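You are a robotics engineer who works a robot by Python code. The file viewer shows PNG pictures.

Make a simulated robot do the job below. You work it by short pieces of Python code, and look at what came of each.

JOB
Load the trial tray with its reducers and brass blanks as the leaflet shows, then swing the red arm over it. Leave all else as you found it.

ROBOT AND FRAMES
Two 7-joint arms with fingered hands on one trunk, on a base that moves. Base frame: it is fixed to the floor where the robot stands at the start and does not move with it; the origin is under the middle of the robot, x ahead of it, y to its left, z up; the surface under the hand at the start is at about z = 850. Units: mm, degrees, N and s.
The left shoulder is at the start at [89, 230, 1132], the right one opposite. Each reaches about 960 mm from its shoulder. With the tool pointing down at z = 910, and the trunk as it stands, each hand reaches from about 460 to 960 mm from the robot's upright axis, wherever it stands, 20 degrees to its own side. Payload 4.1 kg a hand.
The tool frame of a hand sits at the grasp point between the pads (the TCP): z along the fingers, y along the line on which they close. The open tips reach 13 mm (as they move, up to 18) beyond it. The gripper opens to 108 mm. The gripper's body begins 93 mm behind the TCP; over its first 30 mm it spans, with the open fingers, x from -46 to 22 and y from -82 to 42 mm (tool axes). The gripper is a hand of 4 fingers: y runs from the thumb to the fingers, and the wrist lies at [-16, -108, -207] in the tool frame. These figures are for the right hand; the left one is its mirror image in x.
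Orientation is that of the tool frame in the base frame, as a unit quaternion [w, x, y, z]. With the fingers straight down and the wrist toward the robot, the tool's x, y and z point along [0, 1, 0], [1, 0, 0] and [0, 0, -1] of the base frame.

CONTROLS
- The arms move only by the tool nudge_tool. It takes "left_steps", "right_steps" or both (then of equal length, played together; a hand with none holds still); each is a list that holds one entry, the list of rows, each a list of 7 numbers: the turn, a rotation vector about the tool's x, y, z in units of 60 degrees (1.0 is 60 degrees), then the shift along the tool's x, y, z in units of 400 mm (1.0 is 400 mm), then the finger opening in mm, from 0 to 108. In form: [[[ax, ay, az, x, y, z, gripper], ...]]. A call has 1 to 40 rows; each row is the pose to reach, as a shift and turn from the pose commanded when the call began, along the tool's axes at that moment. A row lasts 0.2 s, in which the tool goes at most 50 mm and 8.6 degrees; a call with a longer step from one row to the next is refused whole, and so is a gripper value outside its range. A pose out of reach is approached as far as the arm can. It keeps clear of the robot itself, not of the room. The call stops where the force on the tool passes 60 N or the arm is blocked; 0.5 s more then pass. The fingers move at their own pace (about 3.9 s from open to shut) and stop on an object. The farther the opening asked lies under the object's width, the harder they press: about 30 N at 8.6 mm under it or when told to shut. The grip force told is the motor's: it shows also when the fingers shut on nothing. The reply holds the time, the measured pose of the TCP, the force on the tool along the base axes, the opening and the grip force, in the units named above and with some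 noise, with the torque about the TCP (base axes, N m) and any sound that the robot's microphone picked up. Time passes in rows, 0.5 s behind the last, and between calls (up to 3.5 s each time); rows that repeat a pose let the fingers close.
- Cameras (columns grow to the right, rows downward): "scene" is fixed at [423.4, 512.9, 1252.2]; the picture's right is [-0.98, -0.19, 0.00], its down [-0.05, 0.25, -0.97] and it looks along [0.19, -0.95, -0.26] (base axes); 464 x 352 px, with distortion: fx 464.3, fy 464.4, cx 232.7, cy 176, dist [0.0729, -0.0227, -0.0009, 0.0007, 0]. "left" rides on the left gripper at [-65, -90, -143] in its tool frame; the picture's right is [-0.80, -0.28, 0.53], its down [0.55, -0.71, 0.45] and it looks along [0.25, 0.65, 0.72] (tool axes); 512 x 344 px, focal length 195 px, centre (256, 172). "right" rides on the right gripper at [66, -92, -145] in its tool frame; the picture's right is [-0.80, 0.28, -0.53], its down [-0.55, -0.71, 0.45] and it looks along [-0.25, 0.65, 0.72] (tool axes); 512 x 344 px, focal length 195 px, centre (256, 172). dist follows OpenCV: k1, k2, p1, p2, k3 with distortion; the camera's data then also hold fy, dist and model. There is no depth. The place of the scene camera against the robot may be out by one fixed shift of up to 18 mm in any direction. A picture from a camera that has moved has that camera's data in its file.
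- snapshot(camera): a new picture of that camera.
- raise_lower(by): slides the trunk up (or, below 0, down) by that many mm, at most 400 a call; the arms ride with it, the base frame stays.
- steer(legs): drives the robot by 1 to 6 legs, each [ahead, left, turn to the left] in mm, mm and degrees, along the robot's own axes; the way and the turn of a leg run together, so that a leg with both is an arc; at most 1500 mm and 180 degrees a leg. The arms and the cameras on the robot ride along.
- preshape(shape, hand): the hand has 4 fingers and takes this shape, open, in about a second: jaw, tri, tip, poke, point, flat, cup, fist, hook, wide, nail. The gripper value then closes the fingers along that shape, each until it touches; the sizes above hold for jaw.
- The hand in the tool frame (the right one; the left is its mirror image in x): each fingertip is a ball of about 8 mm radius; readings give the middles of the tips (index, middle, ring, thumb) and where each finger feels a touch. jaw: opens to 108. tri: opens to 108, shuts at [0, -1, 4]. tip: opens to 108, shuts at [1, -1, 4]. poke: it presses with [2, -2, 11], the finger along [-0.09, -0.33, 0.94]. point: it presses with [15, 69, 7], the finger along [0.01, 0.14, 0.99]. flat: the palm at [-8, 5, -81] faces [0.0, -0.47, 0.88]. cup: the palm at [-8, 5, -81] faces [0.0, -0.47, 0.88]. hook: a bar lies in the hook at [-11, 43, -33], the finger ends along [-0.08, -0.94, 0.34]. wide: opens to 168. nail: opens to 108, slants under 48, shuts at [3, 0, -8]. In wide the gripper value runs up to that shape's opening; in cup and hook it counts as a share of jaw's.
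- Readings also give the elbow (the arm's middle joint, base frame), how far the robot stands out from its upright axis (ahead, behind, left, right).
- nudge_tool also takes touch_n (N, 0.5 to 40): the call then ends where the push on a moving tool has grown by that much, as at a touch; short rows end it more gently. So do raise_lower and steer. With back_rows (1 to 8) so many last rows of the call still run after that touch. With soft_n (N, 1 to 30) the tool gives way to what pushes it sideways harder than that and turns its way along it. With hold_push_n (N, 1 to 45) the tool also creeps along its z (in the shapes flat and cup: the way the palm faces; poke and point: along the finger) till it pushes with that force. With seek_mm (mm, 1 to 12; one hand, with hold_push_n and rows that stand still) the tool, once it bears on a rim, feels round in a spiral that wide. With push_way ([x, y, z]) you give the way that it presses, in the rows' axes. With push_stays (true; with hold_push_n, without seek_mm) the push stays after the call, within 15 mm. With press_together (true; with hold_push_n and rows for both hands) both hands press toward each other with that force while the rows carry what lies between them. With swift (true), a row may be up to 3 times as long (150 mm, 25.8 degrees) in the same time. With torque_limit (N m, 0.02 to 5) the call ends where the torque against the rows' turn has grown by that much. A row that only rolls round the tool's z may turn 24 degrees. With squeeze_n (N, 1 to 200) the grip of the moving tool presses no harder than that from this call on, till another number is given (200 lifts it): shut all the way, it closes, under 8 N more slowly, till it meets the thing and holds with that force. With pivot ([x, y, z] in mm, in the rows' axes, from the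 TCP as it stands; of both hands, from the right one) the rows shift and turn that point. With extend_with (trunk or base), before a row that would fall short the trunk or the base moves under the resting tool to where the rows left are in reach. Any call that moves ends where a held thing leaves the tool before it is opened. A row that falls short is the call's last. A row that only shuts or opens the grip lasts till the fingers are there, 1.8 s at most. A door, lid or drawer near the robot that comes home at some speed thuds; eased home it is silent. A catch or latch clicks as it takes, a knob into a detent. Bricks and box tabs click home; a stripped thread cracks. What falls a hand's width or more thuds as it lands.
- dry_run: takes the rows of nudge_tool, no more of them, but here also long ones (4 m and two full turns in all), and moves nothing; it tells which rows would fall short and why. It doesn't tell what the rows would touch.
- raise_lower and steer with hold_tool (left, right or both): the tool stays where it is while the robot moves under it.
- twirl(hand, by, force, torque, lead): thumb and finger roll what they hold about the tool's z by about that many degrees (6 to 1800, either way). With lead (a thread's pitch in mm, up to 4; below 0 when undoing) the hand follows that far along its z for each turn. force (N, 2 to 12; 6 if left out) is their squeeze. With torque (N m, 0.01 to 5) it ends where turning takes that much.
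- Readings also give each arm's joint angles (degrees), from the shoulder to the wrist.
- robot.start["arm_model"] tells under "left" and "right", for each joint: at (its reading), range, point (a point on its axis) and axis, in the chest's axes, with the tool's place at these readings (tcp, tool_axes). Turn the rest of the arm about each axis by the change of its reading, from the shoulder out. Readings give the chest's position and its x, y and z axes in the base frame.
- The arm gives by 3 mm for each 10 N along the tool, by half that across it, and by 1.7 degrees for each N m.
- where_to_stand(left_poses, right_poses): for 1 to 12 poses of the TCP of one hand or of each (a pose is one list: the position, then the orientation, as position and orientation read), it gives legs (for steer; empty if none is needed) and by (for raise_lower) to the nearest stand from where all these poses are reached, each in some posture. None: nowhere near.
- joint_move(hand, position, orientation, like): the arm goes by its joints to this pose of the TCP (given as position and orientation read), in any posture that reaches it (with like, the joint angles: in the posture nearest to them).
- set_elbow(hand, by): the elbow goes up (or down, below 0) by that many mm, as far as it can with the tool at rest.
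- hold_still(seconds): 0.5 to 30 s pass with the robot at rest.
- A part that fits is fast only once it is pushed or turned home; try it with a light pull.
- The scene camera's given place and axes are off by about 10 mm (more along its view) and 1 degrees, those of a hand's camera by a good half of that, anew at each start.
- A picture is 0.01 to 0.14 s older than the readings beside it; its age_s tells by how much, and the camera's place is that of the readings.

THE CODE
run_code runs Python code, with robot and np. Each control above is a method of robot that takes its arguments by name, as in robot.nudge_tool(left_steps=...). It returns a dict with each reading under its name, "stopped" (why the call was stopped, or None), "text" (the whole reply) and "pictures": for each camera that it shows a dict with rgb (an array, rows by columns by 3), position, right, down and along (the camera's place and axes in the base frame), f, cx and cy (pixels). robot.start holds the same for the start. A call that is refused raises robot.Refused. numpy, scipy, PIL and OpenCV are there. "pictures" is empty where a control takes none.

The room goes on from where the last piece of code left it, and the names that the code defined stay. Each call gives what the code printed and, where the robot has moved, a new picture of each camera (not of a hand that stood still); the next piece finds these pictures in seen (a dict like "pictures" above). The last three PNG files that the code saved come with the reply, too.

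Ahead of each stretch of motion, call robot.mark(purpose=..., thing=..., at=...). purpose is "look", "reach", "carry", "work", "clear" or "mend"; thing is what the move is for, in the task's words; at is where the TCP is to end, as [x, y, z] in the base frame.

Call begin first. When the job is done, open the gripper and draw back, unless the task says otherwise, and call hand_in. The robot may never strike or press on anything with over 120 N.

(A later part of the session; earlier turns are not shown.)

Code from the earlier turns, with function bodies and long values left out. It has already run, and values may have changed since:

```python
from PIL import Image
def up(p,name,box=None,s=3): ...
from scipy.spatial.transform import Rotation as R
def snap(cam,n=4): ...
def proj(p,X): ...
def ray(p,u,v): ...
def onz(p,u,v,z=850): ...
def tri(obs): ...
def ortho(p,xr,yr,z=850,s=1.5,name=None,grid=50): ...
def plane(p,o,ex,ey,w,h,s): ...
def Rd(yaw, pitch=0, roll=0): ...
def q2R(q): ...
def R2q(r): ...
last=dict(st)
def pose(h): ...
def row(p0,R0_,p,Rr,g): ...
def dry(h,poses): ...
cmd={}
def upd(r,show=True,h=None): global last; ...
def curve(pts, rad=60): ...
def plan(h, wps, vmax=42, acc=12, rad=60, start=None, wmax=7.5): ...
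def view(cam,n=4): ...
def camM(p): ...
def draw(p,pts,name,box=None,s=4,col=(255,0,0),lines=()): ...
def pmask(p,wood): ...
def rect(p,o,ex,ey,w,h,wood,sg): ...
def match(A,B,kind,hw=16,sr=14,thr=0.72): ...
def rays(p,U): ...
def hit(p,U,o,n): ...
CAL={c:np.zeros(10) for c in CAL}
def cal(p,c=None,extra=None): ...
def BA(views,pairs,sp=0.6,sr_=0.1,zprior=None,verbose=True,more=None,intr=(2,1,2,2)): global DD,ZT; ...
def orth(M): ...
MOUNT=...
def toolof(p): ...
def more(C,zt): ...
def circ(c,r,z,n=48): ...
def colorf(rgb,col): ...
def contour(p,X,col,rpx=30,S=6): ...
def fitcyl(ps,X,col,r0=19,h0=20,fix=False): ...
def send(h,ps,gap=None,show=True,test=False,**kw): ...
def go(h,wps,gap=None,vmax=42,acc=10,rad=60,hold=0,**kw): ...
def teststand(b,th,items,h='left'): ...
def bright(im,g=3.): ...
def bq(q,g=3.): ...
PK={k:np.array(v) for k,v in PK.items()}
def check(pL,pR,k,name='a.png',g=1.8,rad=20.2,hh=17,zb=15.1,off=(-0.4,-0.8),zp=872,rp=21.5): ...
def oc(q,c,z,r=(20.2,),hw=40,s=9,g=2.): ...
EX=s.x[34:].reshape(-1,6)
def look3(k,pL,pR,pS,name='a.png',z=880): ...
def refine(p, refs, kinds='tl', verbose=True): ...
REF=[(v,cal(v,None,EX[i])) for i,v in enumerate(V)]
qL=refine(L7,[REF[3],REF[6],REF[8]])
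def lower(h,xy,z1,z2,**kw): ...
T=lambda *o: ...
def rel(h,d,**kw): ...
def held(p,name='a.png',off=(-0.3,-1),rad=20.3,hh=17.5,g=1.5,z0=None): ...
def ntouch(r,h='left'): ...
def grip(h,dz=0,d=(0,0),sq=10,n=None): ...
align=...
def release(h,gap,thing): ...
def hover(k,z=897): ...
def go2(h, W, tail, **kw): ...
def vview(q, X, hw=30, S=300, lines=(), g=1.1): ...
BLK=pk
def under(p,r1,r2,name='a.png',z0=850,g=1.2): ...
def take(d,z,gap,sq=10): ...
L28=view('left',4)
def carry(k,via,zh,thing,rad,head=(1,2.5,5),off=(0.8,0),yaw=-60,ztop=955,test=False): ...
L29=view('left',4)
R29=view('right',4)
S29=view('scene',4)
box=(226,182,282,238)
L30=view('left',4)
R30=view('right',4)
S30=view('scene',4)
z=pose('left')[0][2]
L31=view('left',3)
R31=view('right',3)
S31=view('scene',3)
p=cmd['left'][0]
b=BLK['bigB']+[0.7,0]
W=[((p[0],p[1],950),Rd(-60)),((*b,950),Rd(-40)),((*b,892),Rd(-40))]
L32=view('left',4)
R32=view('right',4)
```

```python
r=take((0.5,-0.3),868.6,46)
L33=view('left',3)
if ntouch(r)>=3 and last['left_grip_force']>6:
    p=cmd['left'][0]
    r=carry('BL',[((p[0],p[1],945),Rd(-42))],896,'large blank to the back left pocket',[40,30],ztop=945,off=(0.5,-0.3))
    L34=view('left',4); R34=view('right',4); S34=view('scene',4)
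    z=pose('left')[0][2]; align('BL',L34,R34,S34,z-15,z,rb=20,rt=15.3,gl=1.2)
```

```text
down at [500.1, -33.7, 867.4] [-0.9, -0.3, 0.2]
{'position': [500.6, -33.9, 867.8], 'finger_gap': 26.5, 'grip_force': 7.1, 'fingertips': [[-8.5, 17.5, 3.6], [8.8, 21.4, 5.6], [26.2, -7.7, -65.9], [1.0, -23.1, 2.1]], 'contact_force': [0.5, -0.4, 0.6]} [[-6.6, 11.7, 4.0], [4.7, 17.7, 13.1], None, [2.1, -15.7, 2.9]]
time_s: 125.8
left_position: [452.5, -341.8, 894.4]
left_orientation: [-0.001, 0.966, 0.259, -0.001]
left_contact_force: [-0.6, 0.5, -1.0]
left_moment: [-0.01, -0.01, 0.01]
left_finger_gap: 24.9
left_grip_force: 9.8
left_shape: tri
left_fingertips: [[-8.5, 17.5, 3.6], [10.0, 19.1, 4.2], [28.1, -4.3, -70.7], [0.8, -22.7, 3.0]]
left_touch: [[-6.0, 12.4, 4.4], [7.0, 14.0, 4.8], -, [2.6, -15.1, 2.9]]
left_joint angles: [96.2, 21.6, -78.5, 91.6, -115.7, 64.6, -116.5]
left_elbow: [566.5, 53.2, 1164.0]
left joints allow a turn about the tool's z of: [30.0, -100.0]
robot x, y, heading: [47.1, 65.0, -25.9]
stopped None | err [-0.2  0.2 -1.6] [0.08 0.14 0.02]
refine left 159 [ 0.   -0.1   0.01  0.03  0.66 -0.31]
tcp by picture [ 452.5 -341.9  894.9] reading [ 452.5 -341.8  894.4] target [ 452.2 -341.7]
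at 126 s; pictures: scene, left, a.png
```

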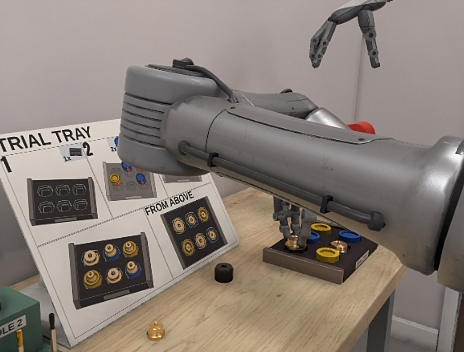

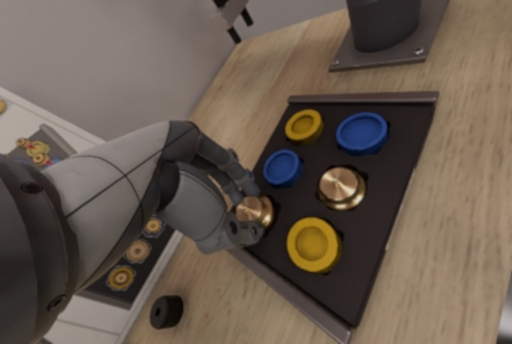

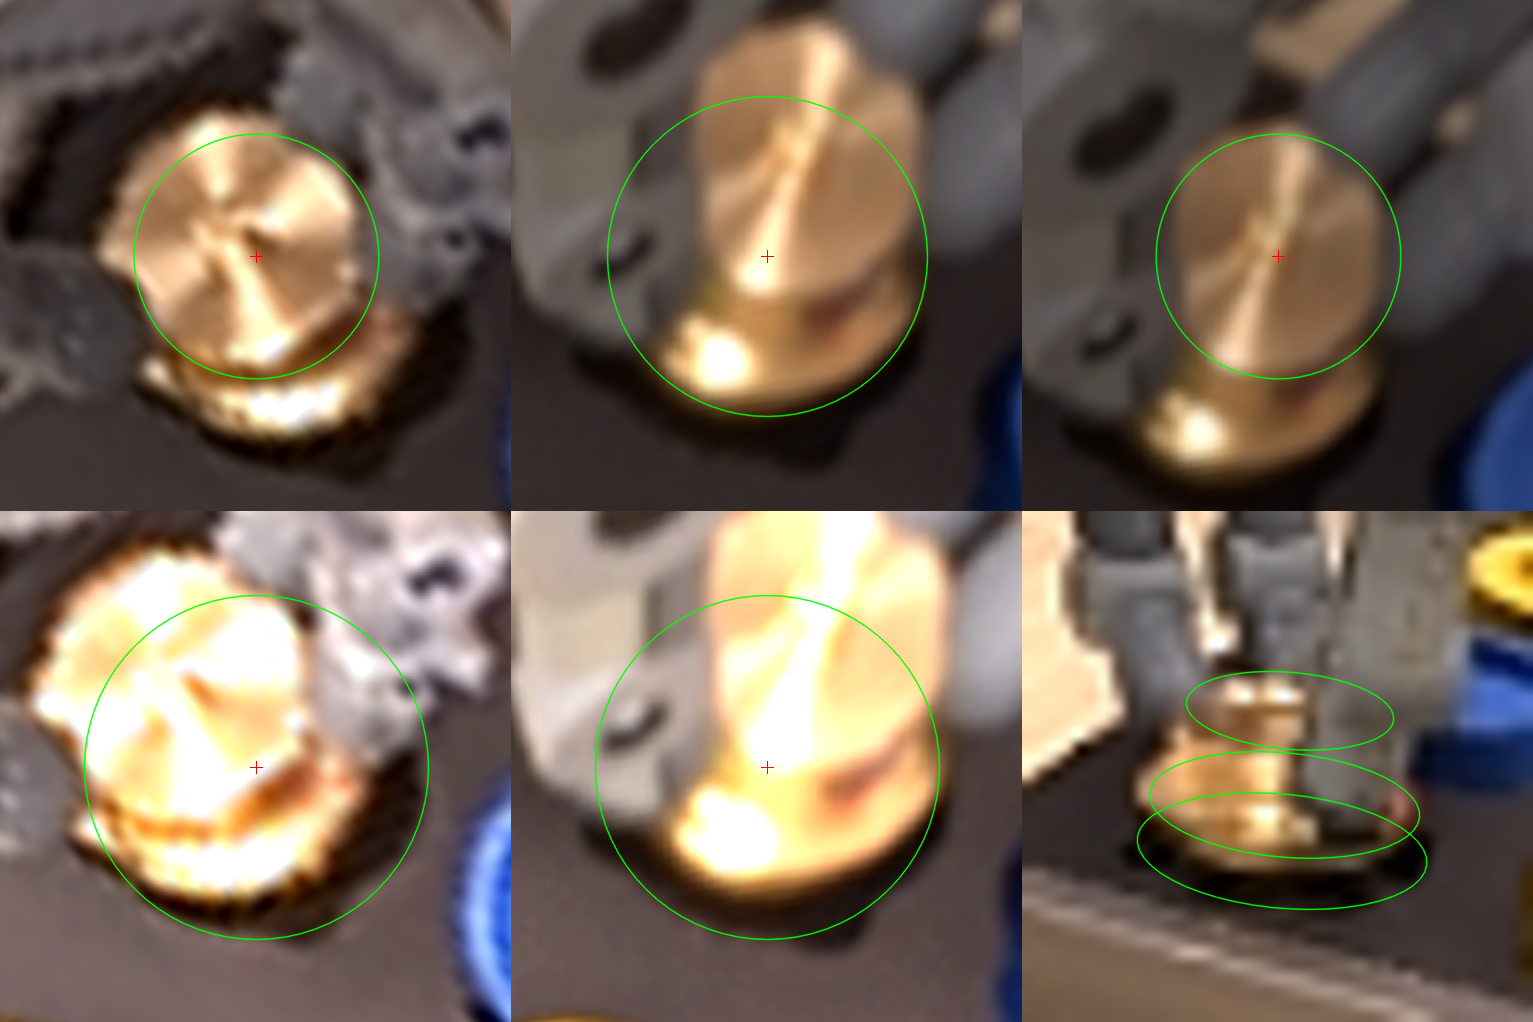

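```python
r=lower('left',cmd['left'][0][:2]+[-1.6,-2.3],892,881,fast=1.0)
L35=view('left',4); R35=view('right',4); S35=view('scene',4)
z=pose('left')[0][2]; align('BL',L35,R35,S35,z-15,z-0.5,rb=20,rt=15.3,gl=1.2);
```

```text
time_s: 129.2
left_position: [450.0, -345.0, 884.6]
left_orientation: [0.0, 0.966, 0.259, -0.001]
left_contact_force: [-0.4, -0.1, 0.5]
left_moment: [-0.03, 0.01, 0.01]
left_finger_gap: 23.5
left_grip_force: 10.0
left_shape: tri
left_fingertips: [[-10.4, 16.8, 4.4], [9.2, 19.7, 5.1], [28.1, -4.3, -70.7], [0.8, -22.7, 3.0]]
left_touch: [[-7.0, 13.0, 4.6], [6.9, 14.1, 6.0], -, [2.5, -15.3, 2.9]]
left_joint angles: [95.7, 20.7, -79.1, 91.1, -116.8, 64.2, -115.9]
left_elbow: [563.8, 47.4, 1161.0]
left joints allow a turn about the tool's z of: [30.0, -100.0]
robot x, y, heading: [47.1, 65.0, -25.9]
stopped in row 15 (left hand): the force on the tool changed by as much as was asked; the commanded pose now lies on the row's line, as far along as the tool got
stopped stopped in row 15 (left hand): the force on the tool changed by as much as was asked; the commanded pose now lies on the row's line, as far along as the tool got | err [0. 0. 0.] [0. 0. 0.]
refine left 160 [ 0.11 -0.13 -0.03 -0.76  1.   -0.17]
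tcp by picture [ 450.5 -344.8  884.9] reading [ 450.  -345.   884.6] target [ 452.2 -341.7]
at 129 s; pictures: scene, left, a.png
```

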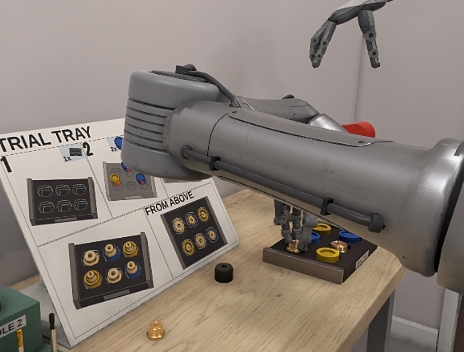

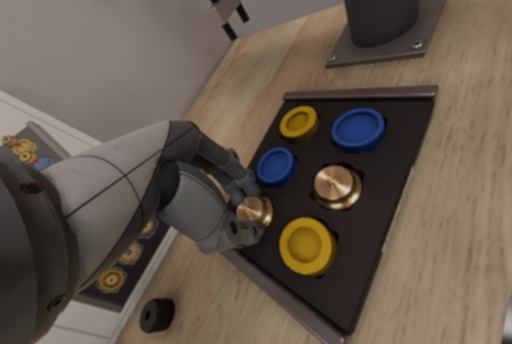

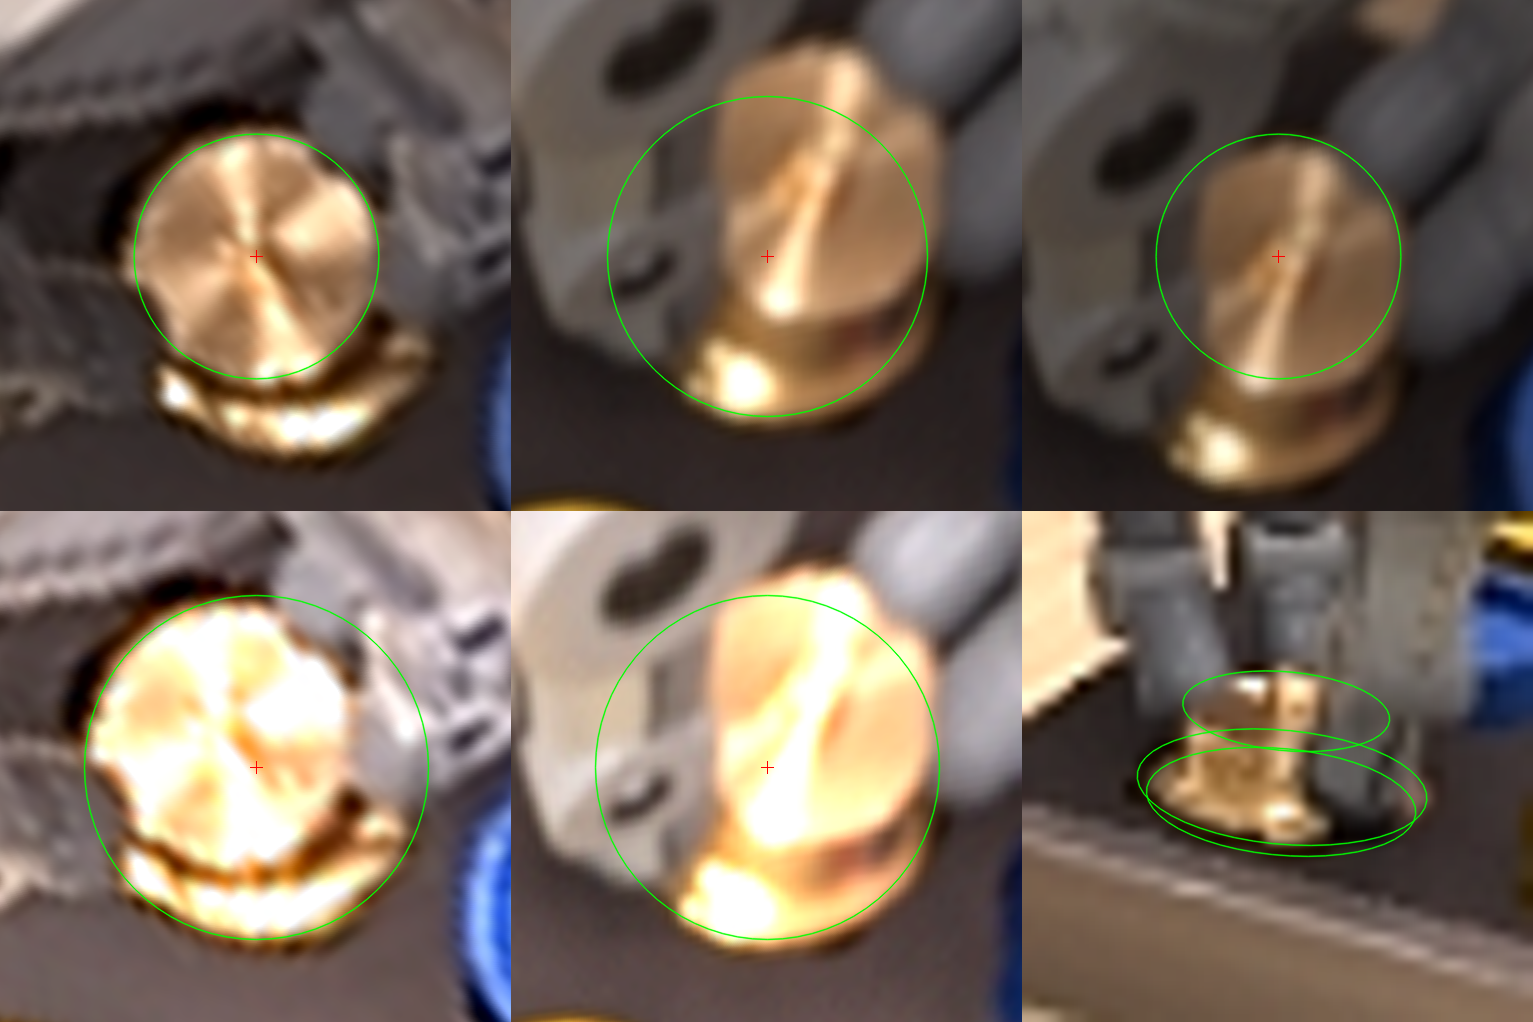

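```python
release('left',40,'large blank in the back left pocket')
look3('BL',view('left',3),view('right',3),view('scene',3),'c.png')
p=cmd['left'][0]; b=BLK['b1']+[0.7,0]
W=[((p[0],p[1],950),Rd(-60)),((*b,950),Rd(-35)),((*b,892),Rd(-35))]
go2('left',W,[3,5],test=True,rad=[40,40],acc=7)
robot.mark(purpose='reach',thing='first small brass blank',at=[float(b[0]),float(b[1]),866])
r=go2('left',W,[3,5],gap=40,rad=[40,40],acc=7)
L36=view('left',4); R36=view('right',6); S36=view('scene',4)
under(L36,12,9.3)
qR=cal(R36,None,EX[7]); qR=refine(R36,[REF[3],REF[7]])
Image.fromarray(np.vstack([np.hstack([oc(qR,PK[k],z,r_,s=8,hw=30,g=1.2) for k,z,r_ in row_]) for row_ in ([('BL',880,(15.3,)),('BM',882,(16.5,20.5)),('BR',882,(13.5,20.5))],[('FL',882,(13.5,20.5)),('FM',880,(15.3,)),('FR',882,(16.5,20.5))])])).save('b.png')
```

```text
released 42.1 [450.1, -345.0, 884.7] None []
18 every row is in reach
left fingertips at the last pose, as now bent (base frame): [[643.0, -68.0, 881.0], [657.0, -53.0, 881.0], [636.0, -18.0, 945.0], [604.0, -26.0, 882.0]]
time_s: 134.7
left_position: [627.4, -43.0, 883.2]
left_orientation: [0.0, 0.887, 0.462, -0.003]
left_contact_force: [-0.4, 0.1, 0.2]
left_moment: [-0.03, 0.01, -0.05]
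left_finger_gap: 41.1
left_grip_force: 0.1
left_shape: tri
left_fingertips: [[-10.5, 26.4, 3.9], [10.0, 26.6, 4.2], [26.7, -7.4, -59.6], [2.1, -29.0, 3.3]]
left_joint angles: [84.0, 66.6, -79.1, 118.4, -119.0, 64.9, -110.0]
left_elbow: [589.5, 354.0, 1171.1]
left joints allow a turn about the tool's z of: [30.0, -310.0]
robot x, y, heading: [47.1, 65.0, -25.9]
stopped None | err [ 0.8  1.1 -3.8] [-0.16  0.3   0.03]
tool [627.1 -45.7 883.3] cmd [626.6 -44.1 887. ]
refine right 257 [-0.04  0.03  0.14  0.21 -1.84  0.03]
at 135 s; pictures: scene, left, c.png, a.png, b.png
```

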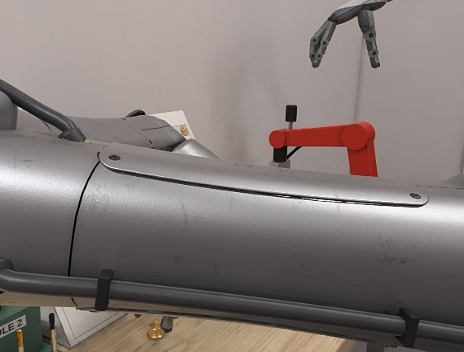

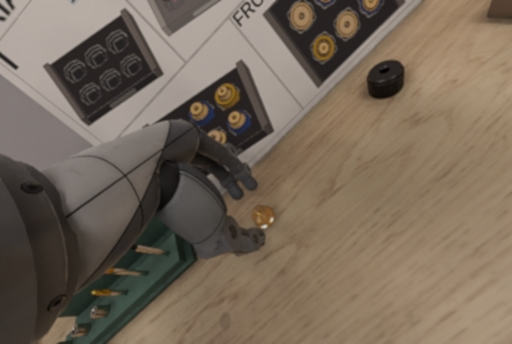

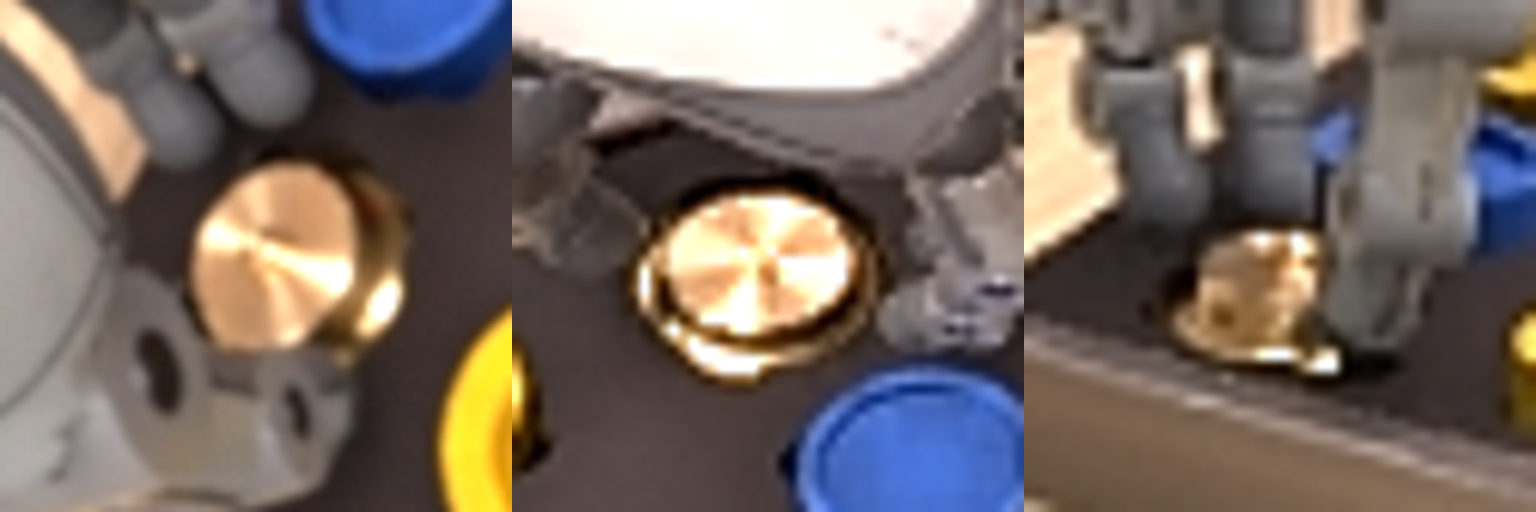

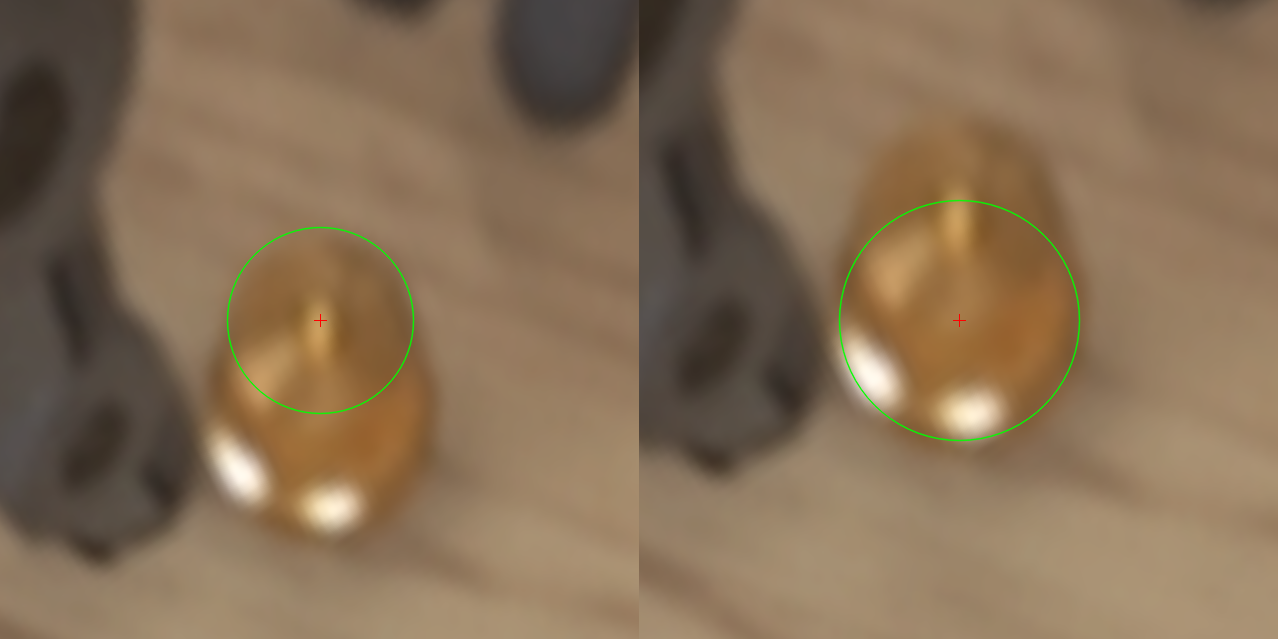

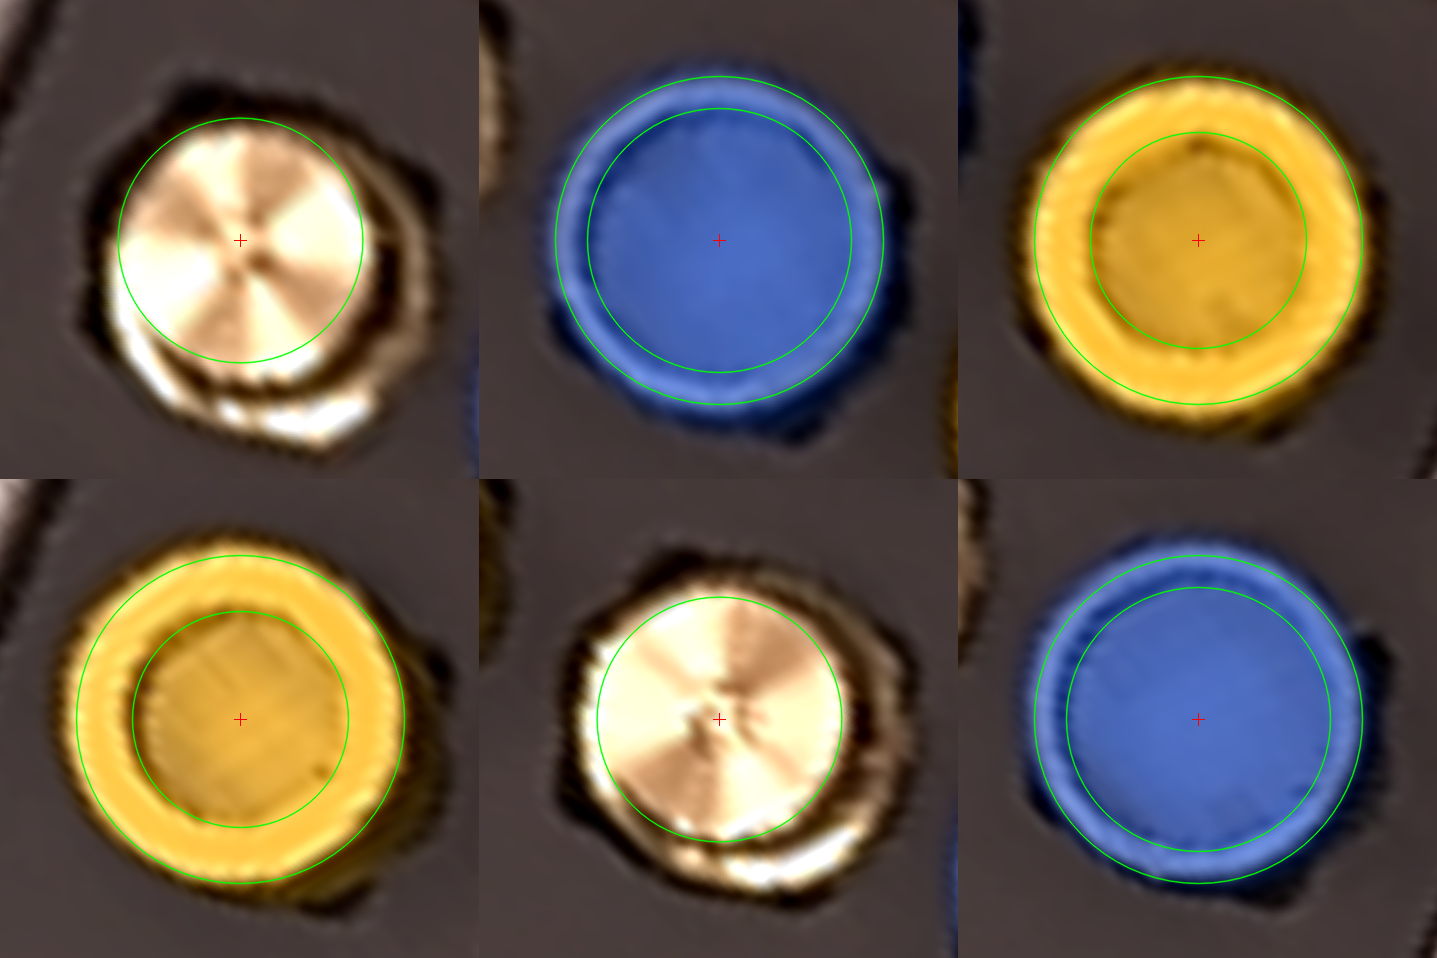

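```python
RC={'BM':PK['BM']+[0,0],'BR':PK['BR']+[-0.5,0.5],'FL':PK['FL']+[1,1],'FR':PK['FR']+[1,0.3]}
r=take((0.2,-0.2),868.9,34,sq=9)
L37=view('left',3); under(L37,12,9.3,'b.png')
def align(k,pL,pR,pS,zb,zt,rb=20.5,rt=20.5,c=None,zp=872,rp=21.5,gl=1.6,hw=32):
    global qL,qR
    qL=refine(pL,[REF[3],REF[6],REF[8]]); qR=refine(pR,[REF[3],REF[7]]); c=PK[k] if c is None else c; s=256/hw
    a=np.hstack([oc(qR,c,zt,(rt,),s=s,hw=hw,g=1.1),oc(qL,c,zb,(rb,),s=s,hw=hw,g=gl),oc(qL,c,zt,(rt,),s=s,hw=hw,g=gl)])
    qs=cal(pS,None,EX[4]); u=proj(qs,np.array([[*c,zb]]))[0].round().astype(int)
    b=np.hstack([oc(qR,c,zp,(rp,20.5),s=s,hw=hw,g=1.2),oc(qL,c,zp,(rp,20.5),s=s,hw=hw,g=gl),draw(bq(qs,1.3),[],None,(u[0]-16,u[1]-18,u[0]+16,u[1]+14),16,lines=[circ(c,rp,zp),circ(c,rb,zb),circ(c,rt,zt)])[:511,:511]])
    Image.fromarray(np.vstack([a,b])).save('a.png')
    M=camM(qL)@R.from_rotvec(CAL['left'][:3],degrees=True).as_matrix().T; pos=qL['position']-M@CAL['left'][3:6]
    t=pos-(M@MOUNT['left'][1].T)@MOUNT['left'][0]; print('tcp by picture',t.round(1),'reading',pose('left')[0],'cmd',cmd['left'][0].round(1),'target',c); return t
if ntouch(r)>=3 and last['left_grip_force']>5:
    p=cmd['left'][0]
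    r=carry('BR',[((p[0],p[1],955),Rd(-37))],906,'small blank to the back right yellow reducer',[40,30],ztop=955,off=(0.3,-0.3))
    L38=view('left',4); R38=view('right',4); S38=view('scene',4)
    z=pose('left')[0][2]; align('BR',L38,R38,S38,z-15,z,rb=12,rt=9.3,gl=1.3,c=RC['BR'],zp=882,rp=13.5,hw=25.6)
```

```text
down at [628.6, -43.6, 867.4] [0.8, -0.4, -0.9]
{'position': [628.7, -43.6, 867.7], 'finger_gap': 11.7, 'grip_force': 7.5, 'fingertips': [[-8.7, 15.6, 4.3], [9.5, 13.4, 4.2], [26.8, -5.2, -67.3], [0.2, -13.2, 2.6]], 'contact_force': [0.5, -1.0, 1.4]} [[-7.3, 10.0, 4.6], [5.7, 9.2, 6.1], None, [-1.2, -7.0, 3.4]]
tool [627.1 -44.  866.9] cmd [626.8 -44.3 868.9]
time_s: 143.7
left_position: [410.2, -445.6, 907.0]
left_orientation: [0.003, 0.966, 0.259, -0.001]
left_contact_force: [-0.7, -0.4, -0.7]
left_moment: [0.01, 0.02, 0.01]
left_finger_gap: 13.1
left_grip_force: 8.6
left_shape: tri
left_fingertips: [[-10.3, 15.8, 4.3], [9.1, 11.0, 3.4], [27.0, -5.1, -71.0], [0.2, -13.2, 2.6]]
left_touch: [[-7.8, 11.5, 4.5], [4.0, 7.6, 5.5], -, [-0.8, -7.6, 3.0]]
left_joint angles: [101.2, 5.7, -77.5, 70.1, -112.3, 63.5, -121.6]
left_elbow: [505.6, -36.8, 1166.0]
left joints allow a turn about the tool's z of: [30.0, -30.0]
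robot x, y, heading: [47.1, 65.0, -25.9]
stopped None | err [ 1.4 -0.3  1. ] [-0.36  0.02  0.02]
refine left 108 [ 0.02 -0.06  0.03 -1.38  1.07  0.37]
refine right 220 [-0.04  0.05  0.14  0.34 -1.73  0.12]
tcp by picture [ 409.3 -445.8  906.9] reading [ 410.2 -445.6  907. ] cmd [ 408.8 -445.3  906. ] target [ 408.  -444.5]
at 144 s; pictures: scene, left, b.png, a.png
```

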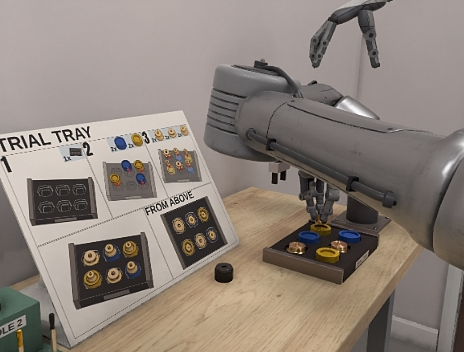

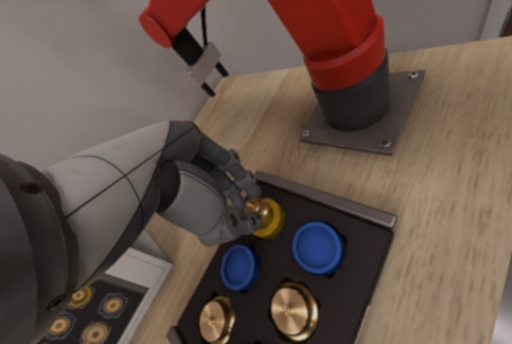

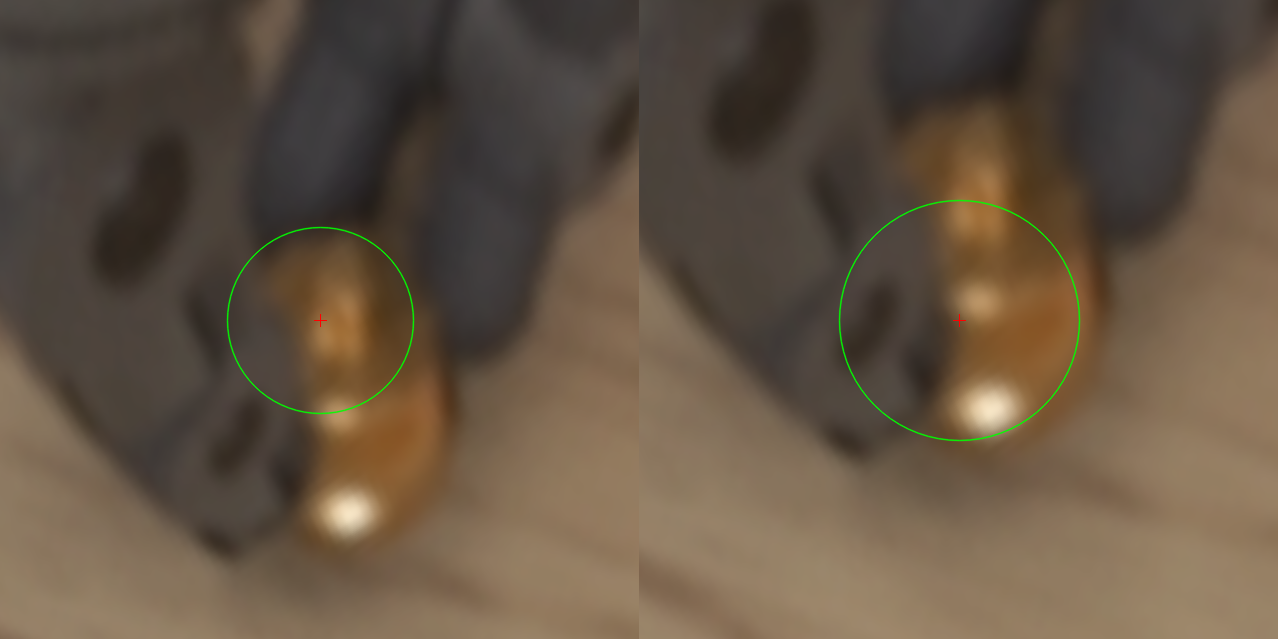

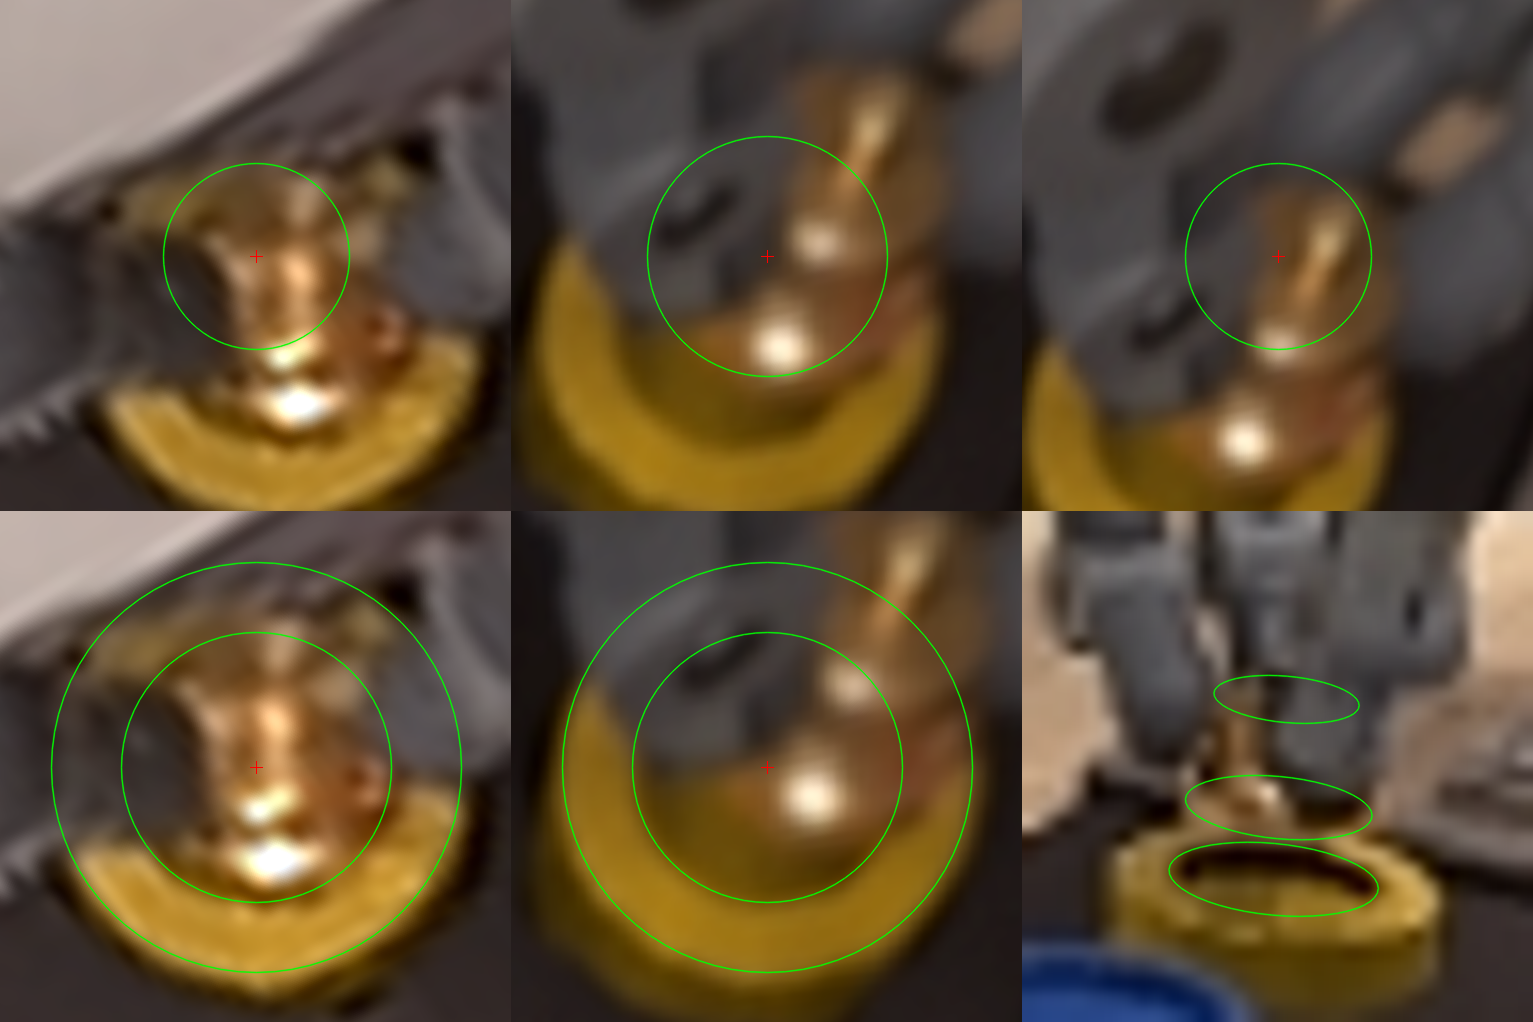

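```python
r=lower('left',cmd['left'][0][:2]+[1.0,3.2],901.5,890,fast=0.9,touch=2)
L39=view('left',4); R39=view('right',4); S39=view('scene',4)
z=pose('left')[0][2]; align('BR',L39,R39,S39,z-15,z-1,rb=12,rt=9.3,gl=1.3,c=RC['BR'],zp=882,rp=13.5,hw=25.6);
```

```text
time_s: 146.2
left_position: [412.3, -442.9, 899.4]
left_orientation: [0.003, 0.966, 0.259, -0.001]
left_contact_force: [-1.1, 0.2, 0.8]
left_moment: [-0.01, 0.01, 0.01]
left_finger_gap: 12.0
left_grip_force: 8.8
left_shape: tri
left_fingertips: [[-9.3, 14.3, 4.2], [9.1, 11.0, 3.4], [27.0, -5.1, -71.0], [0.2, -13.2, 2.6]]
left_touch: [[-6.5, 10.1, 4.0], [4.1, 8.1, 6.8], -, [-0.6, -7.2, 2.7]]
left_joint angles: [100.6, 6.0, -78.0, 70.7, -112.8, 63.1, -121.2]
left_elbow: [501.4, -36.1, 1164.2]
left joints allow a turn about the tool's z of: [30.0, -30.0]
robot x, y, heading: [47.1, 65.0, -25.9]
stopped in row 10 (left hand): the force on the tool changed by as much as was asked; the commanded pose now lies on the row's line, as far along as the tool got
stopped stopped in row 10 (left hand): the force on the tool changed by as much as was asked; the commanded pose now lies on the row's line, as far along as the tool got | err [0. 0. 0.] [0. 0. 0.]
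refine left 117 [ 0.09 -0.03  0.03 -1.93  0.97  0.22]
refine right 222 [-0.04  0.04  0.14  0.33 -1.79  0.1 ]
tcp by picture [ 411.5 -442.8  900.2] reading [ 412.3 -442.9  899.4] cmd [ 409.8 -442.1  899.4] target [ 408.  -444.5]
at 148 s; pictures: scene, left, a.png
```

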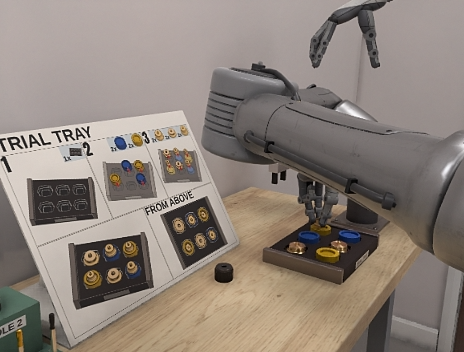

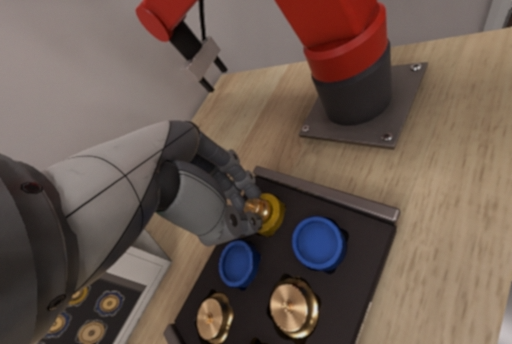

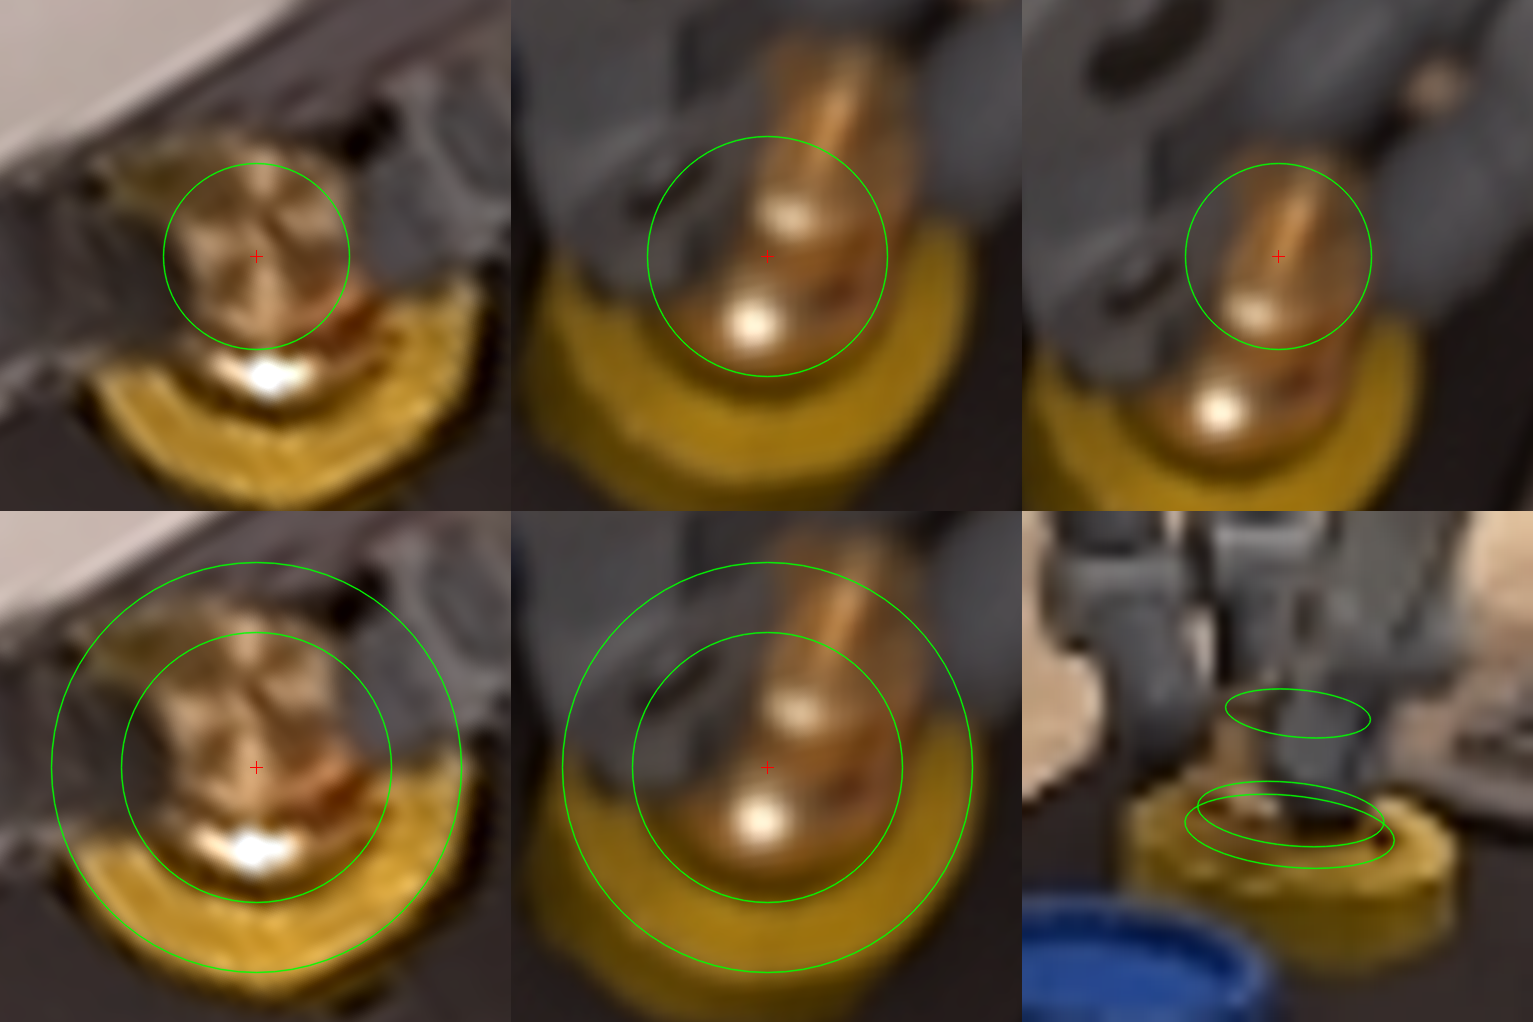

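```python
p0,r0=cmd['left']; xy=p0[:2]+[-1.9,0.6]
ps=[(np.r_[(p0[:2]+xy)/2,p0[2]+0.5],r0),(np.r_[xy,p0[2]+0.6],r0),(np.r_[xy,p0[2]+0.3],r0)]+[(np.r_[xy,z],r0) for z in np.arange(p0[2]-0.3,890,-0.7)]
r=send('left',ps,touch_n=2)
if r['stopped']: cmd['left']=(np.r_[xy,pose('left')[0][2]],r0)
L40=view('left',4); R40=view('right',4); S40=view('scene',4)
z=pose('left')[0][2]; align('BR',L40,R40,S40,z-15,z-1,rb=12,rt=9.3,gl=1.3,c=RC['BR'],zp=882,rp=13.5,hw=25.6);
```

```text
time_s: 154.6
left_position: [410.2, -442.6, 896.3]
left_orientation: [0.003, 0.966, 0.259, -0.001]
left_contact_force: [0.2, -0.4, 0.6]
left_moment: [-0.01, -0.01, 0.02]
left_finger_gap: 13.4
left_grip_force: 9.0
left_shape: tri
left_fingertips: [[-10.5, 15.1, 4.3], [9.1, 11.0, 3.4], [27.0, -5.1, -71.0], [0.2, -13.2, 2.6]]
left_touch: [[-7.2, 10.7, 3.5], [4.3, 8.2, 4.5], -, [-1.6, -6.9, 3.1]]
left_joint angles: [100.4, 5.9, -78.4, 71.2, -113.2, 62.9, -120.4]
left_elbow: [502.6, -37.6, 1161.6]
left joints allow a turn about the tool's z of: [30.0, -30.0]
robot x, y, heading: [47.1, 65.0, -25.9]
stopped in row 14 (left hand): the force on the tool changed by as much as was asked; the commanded pose now lies on the row's line, as far along as the tool got
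stopped stopped in row 14 (left hand): the force on the tool changed by as much as was asked; the commanded pose now lies on the row's line, as far along as the tool got | err [0. 0. 0.] [0. 0. 0.]
refine left 117 [-0.01 -0.02  0.08  0.8   0.72 -0.39]
refine right 229 [-0.03  0.03  0.14  0.23 -1.82  0.08]
tcp by picture [ 409.2 -442.   895. ] reading [ 410.2 -442.6  896.3] cmd [ 407.9 -441.5  896.3] target [ 408.  -444.5]
at 155 s; pictures: scene, left, a.png
```

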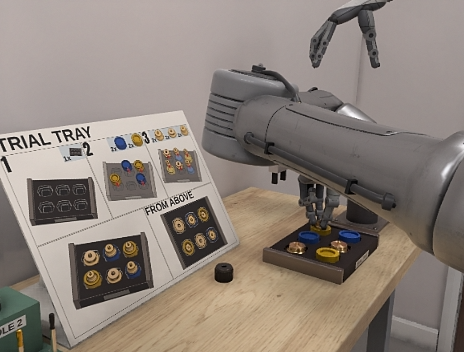

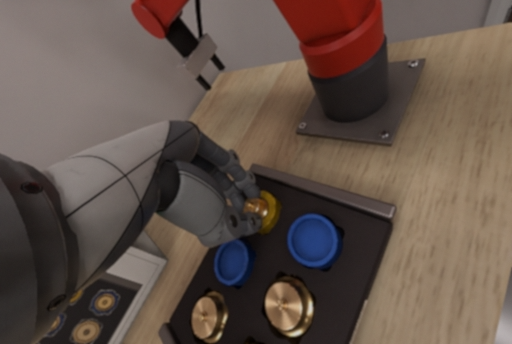

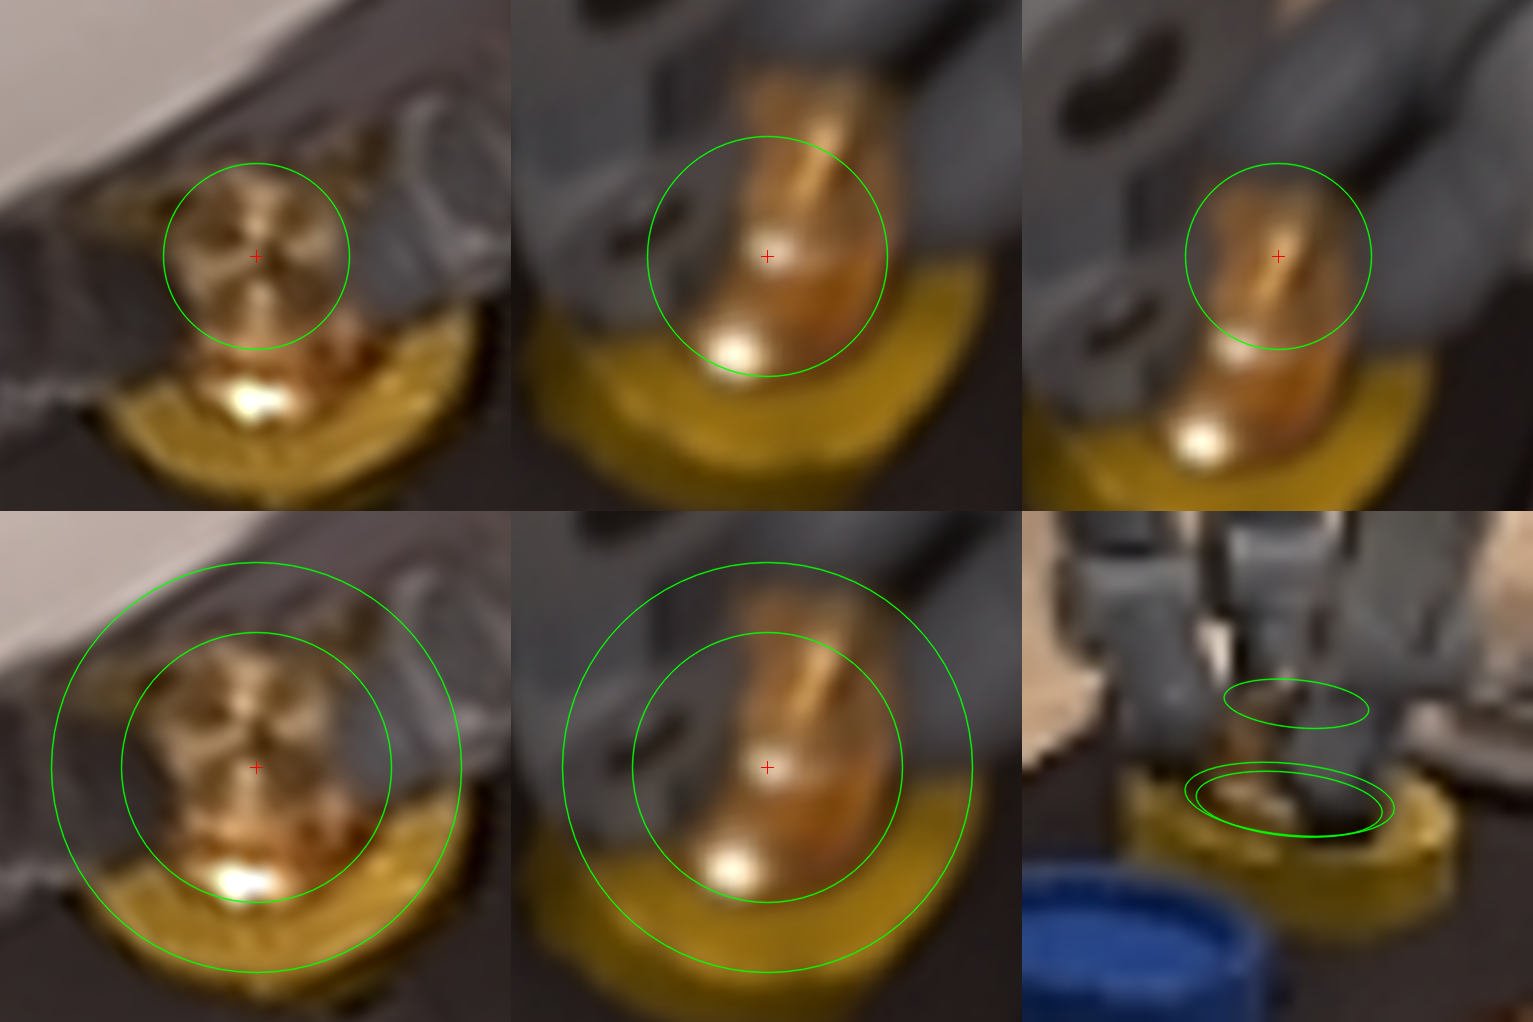

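```python
release('left',30,'small blank in the back right yellow reducer')
look3('BR',view('left',3),view('right',3),view('scene',3),'c.png',z=886)
p=cmd['left'][0]; b=BLK['b3']+[-0.3,-0.6]
W=[((p[0],p[1],965),Rd(-60)),((*b,965),Rd(-35)),((*b,893),Rd(-35))]
go2('left',W,[3,5],test=True,rad=[40,40],acc=7)
robot.mark(purpose='reach',thing='second small brass blank',at=[float(b[0]),float(b[1]),866])
r=go2('left',W,[3,5],gap=38,rad=[40,40],acc=7)
L41=view('left',4); R41=view('right',6); S41=view('scene',4)
under(L41,12,9.3)
up(S41,'b.png',(250,205,390,290),9)
```

```text
released 30.9 [410.4, -442.5, 896.2] None []
24 every row is in reach
left fingertips at the last pose, as now bent (base frame): [[583.0, 93.0, 881.0], [594.0, 108.0, 881.0], [579.0, 141.0, 945.0], [552.0, 128.0, 882.0]]
time_s: 161.1
left_position: [572.3, 115.6, 886.0]
left_orientation: [0.003, 0.887, 0.461, -0.003]
left_contact_force: [-0.7, 0.0, 0.2]
left_moment: [0.05, 0.03, 0.01]
left_finger_gap: 37.6
left_grip_force: 0.0
left_shape: tri
left_fingertips: [[-10.1, 27.0, 4.1], [9.1, 25.8, 4.3], [26.5, -8.0, -59.4], [1.5, -27.2, 3.8]]
left_joint angles: [79.9, 95.0, -82.2, 138.2, -118.7, 54.4, -114.6]
left_elbow: [483.8, 505.1, 1207.5]
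left joints allow a turn about the tool's z of: [30.0, -320.0]
robot x, y, heading: [47.1, 65.1, -25.9]
stopped None | err [ 1.7  1.5 -2. ] [-0.46  0.15 -0.08]
tool [572.  114.8 884.7] cmd [570.6 114.1 888. ]
at 161 s; pictures: scene, left, c.png, a.png, b.png
```

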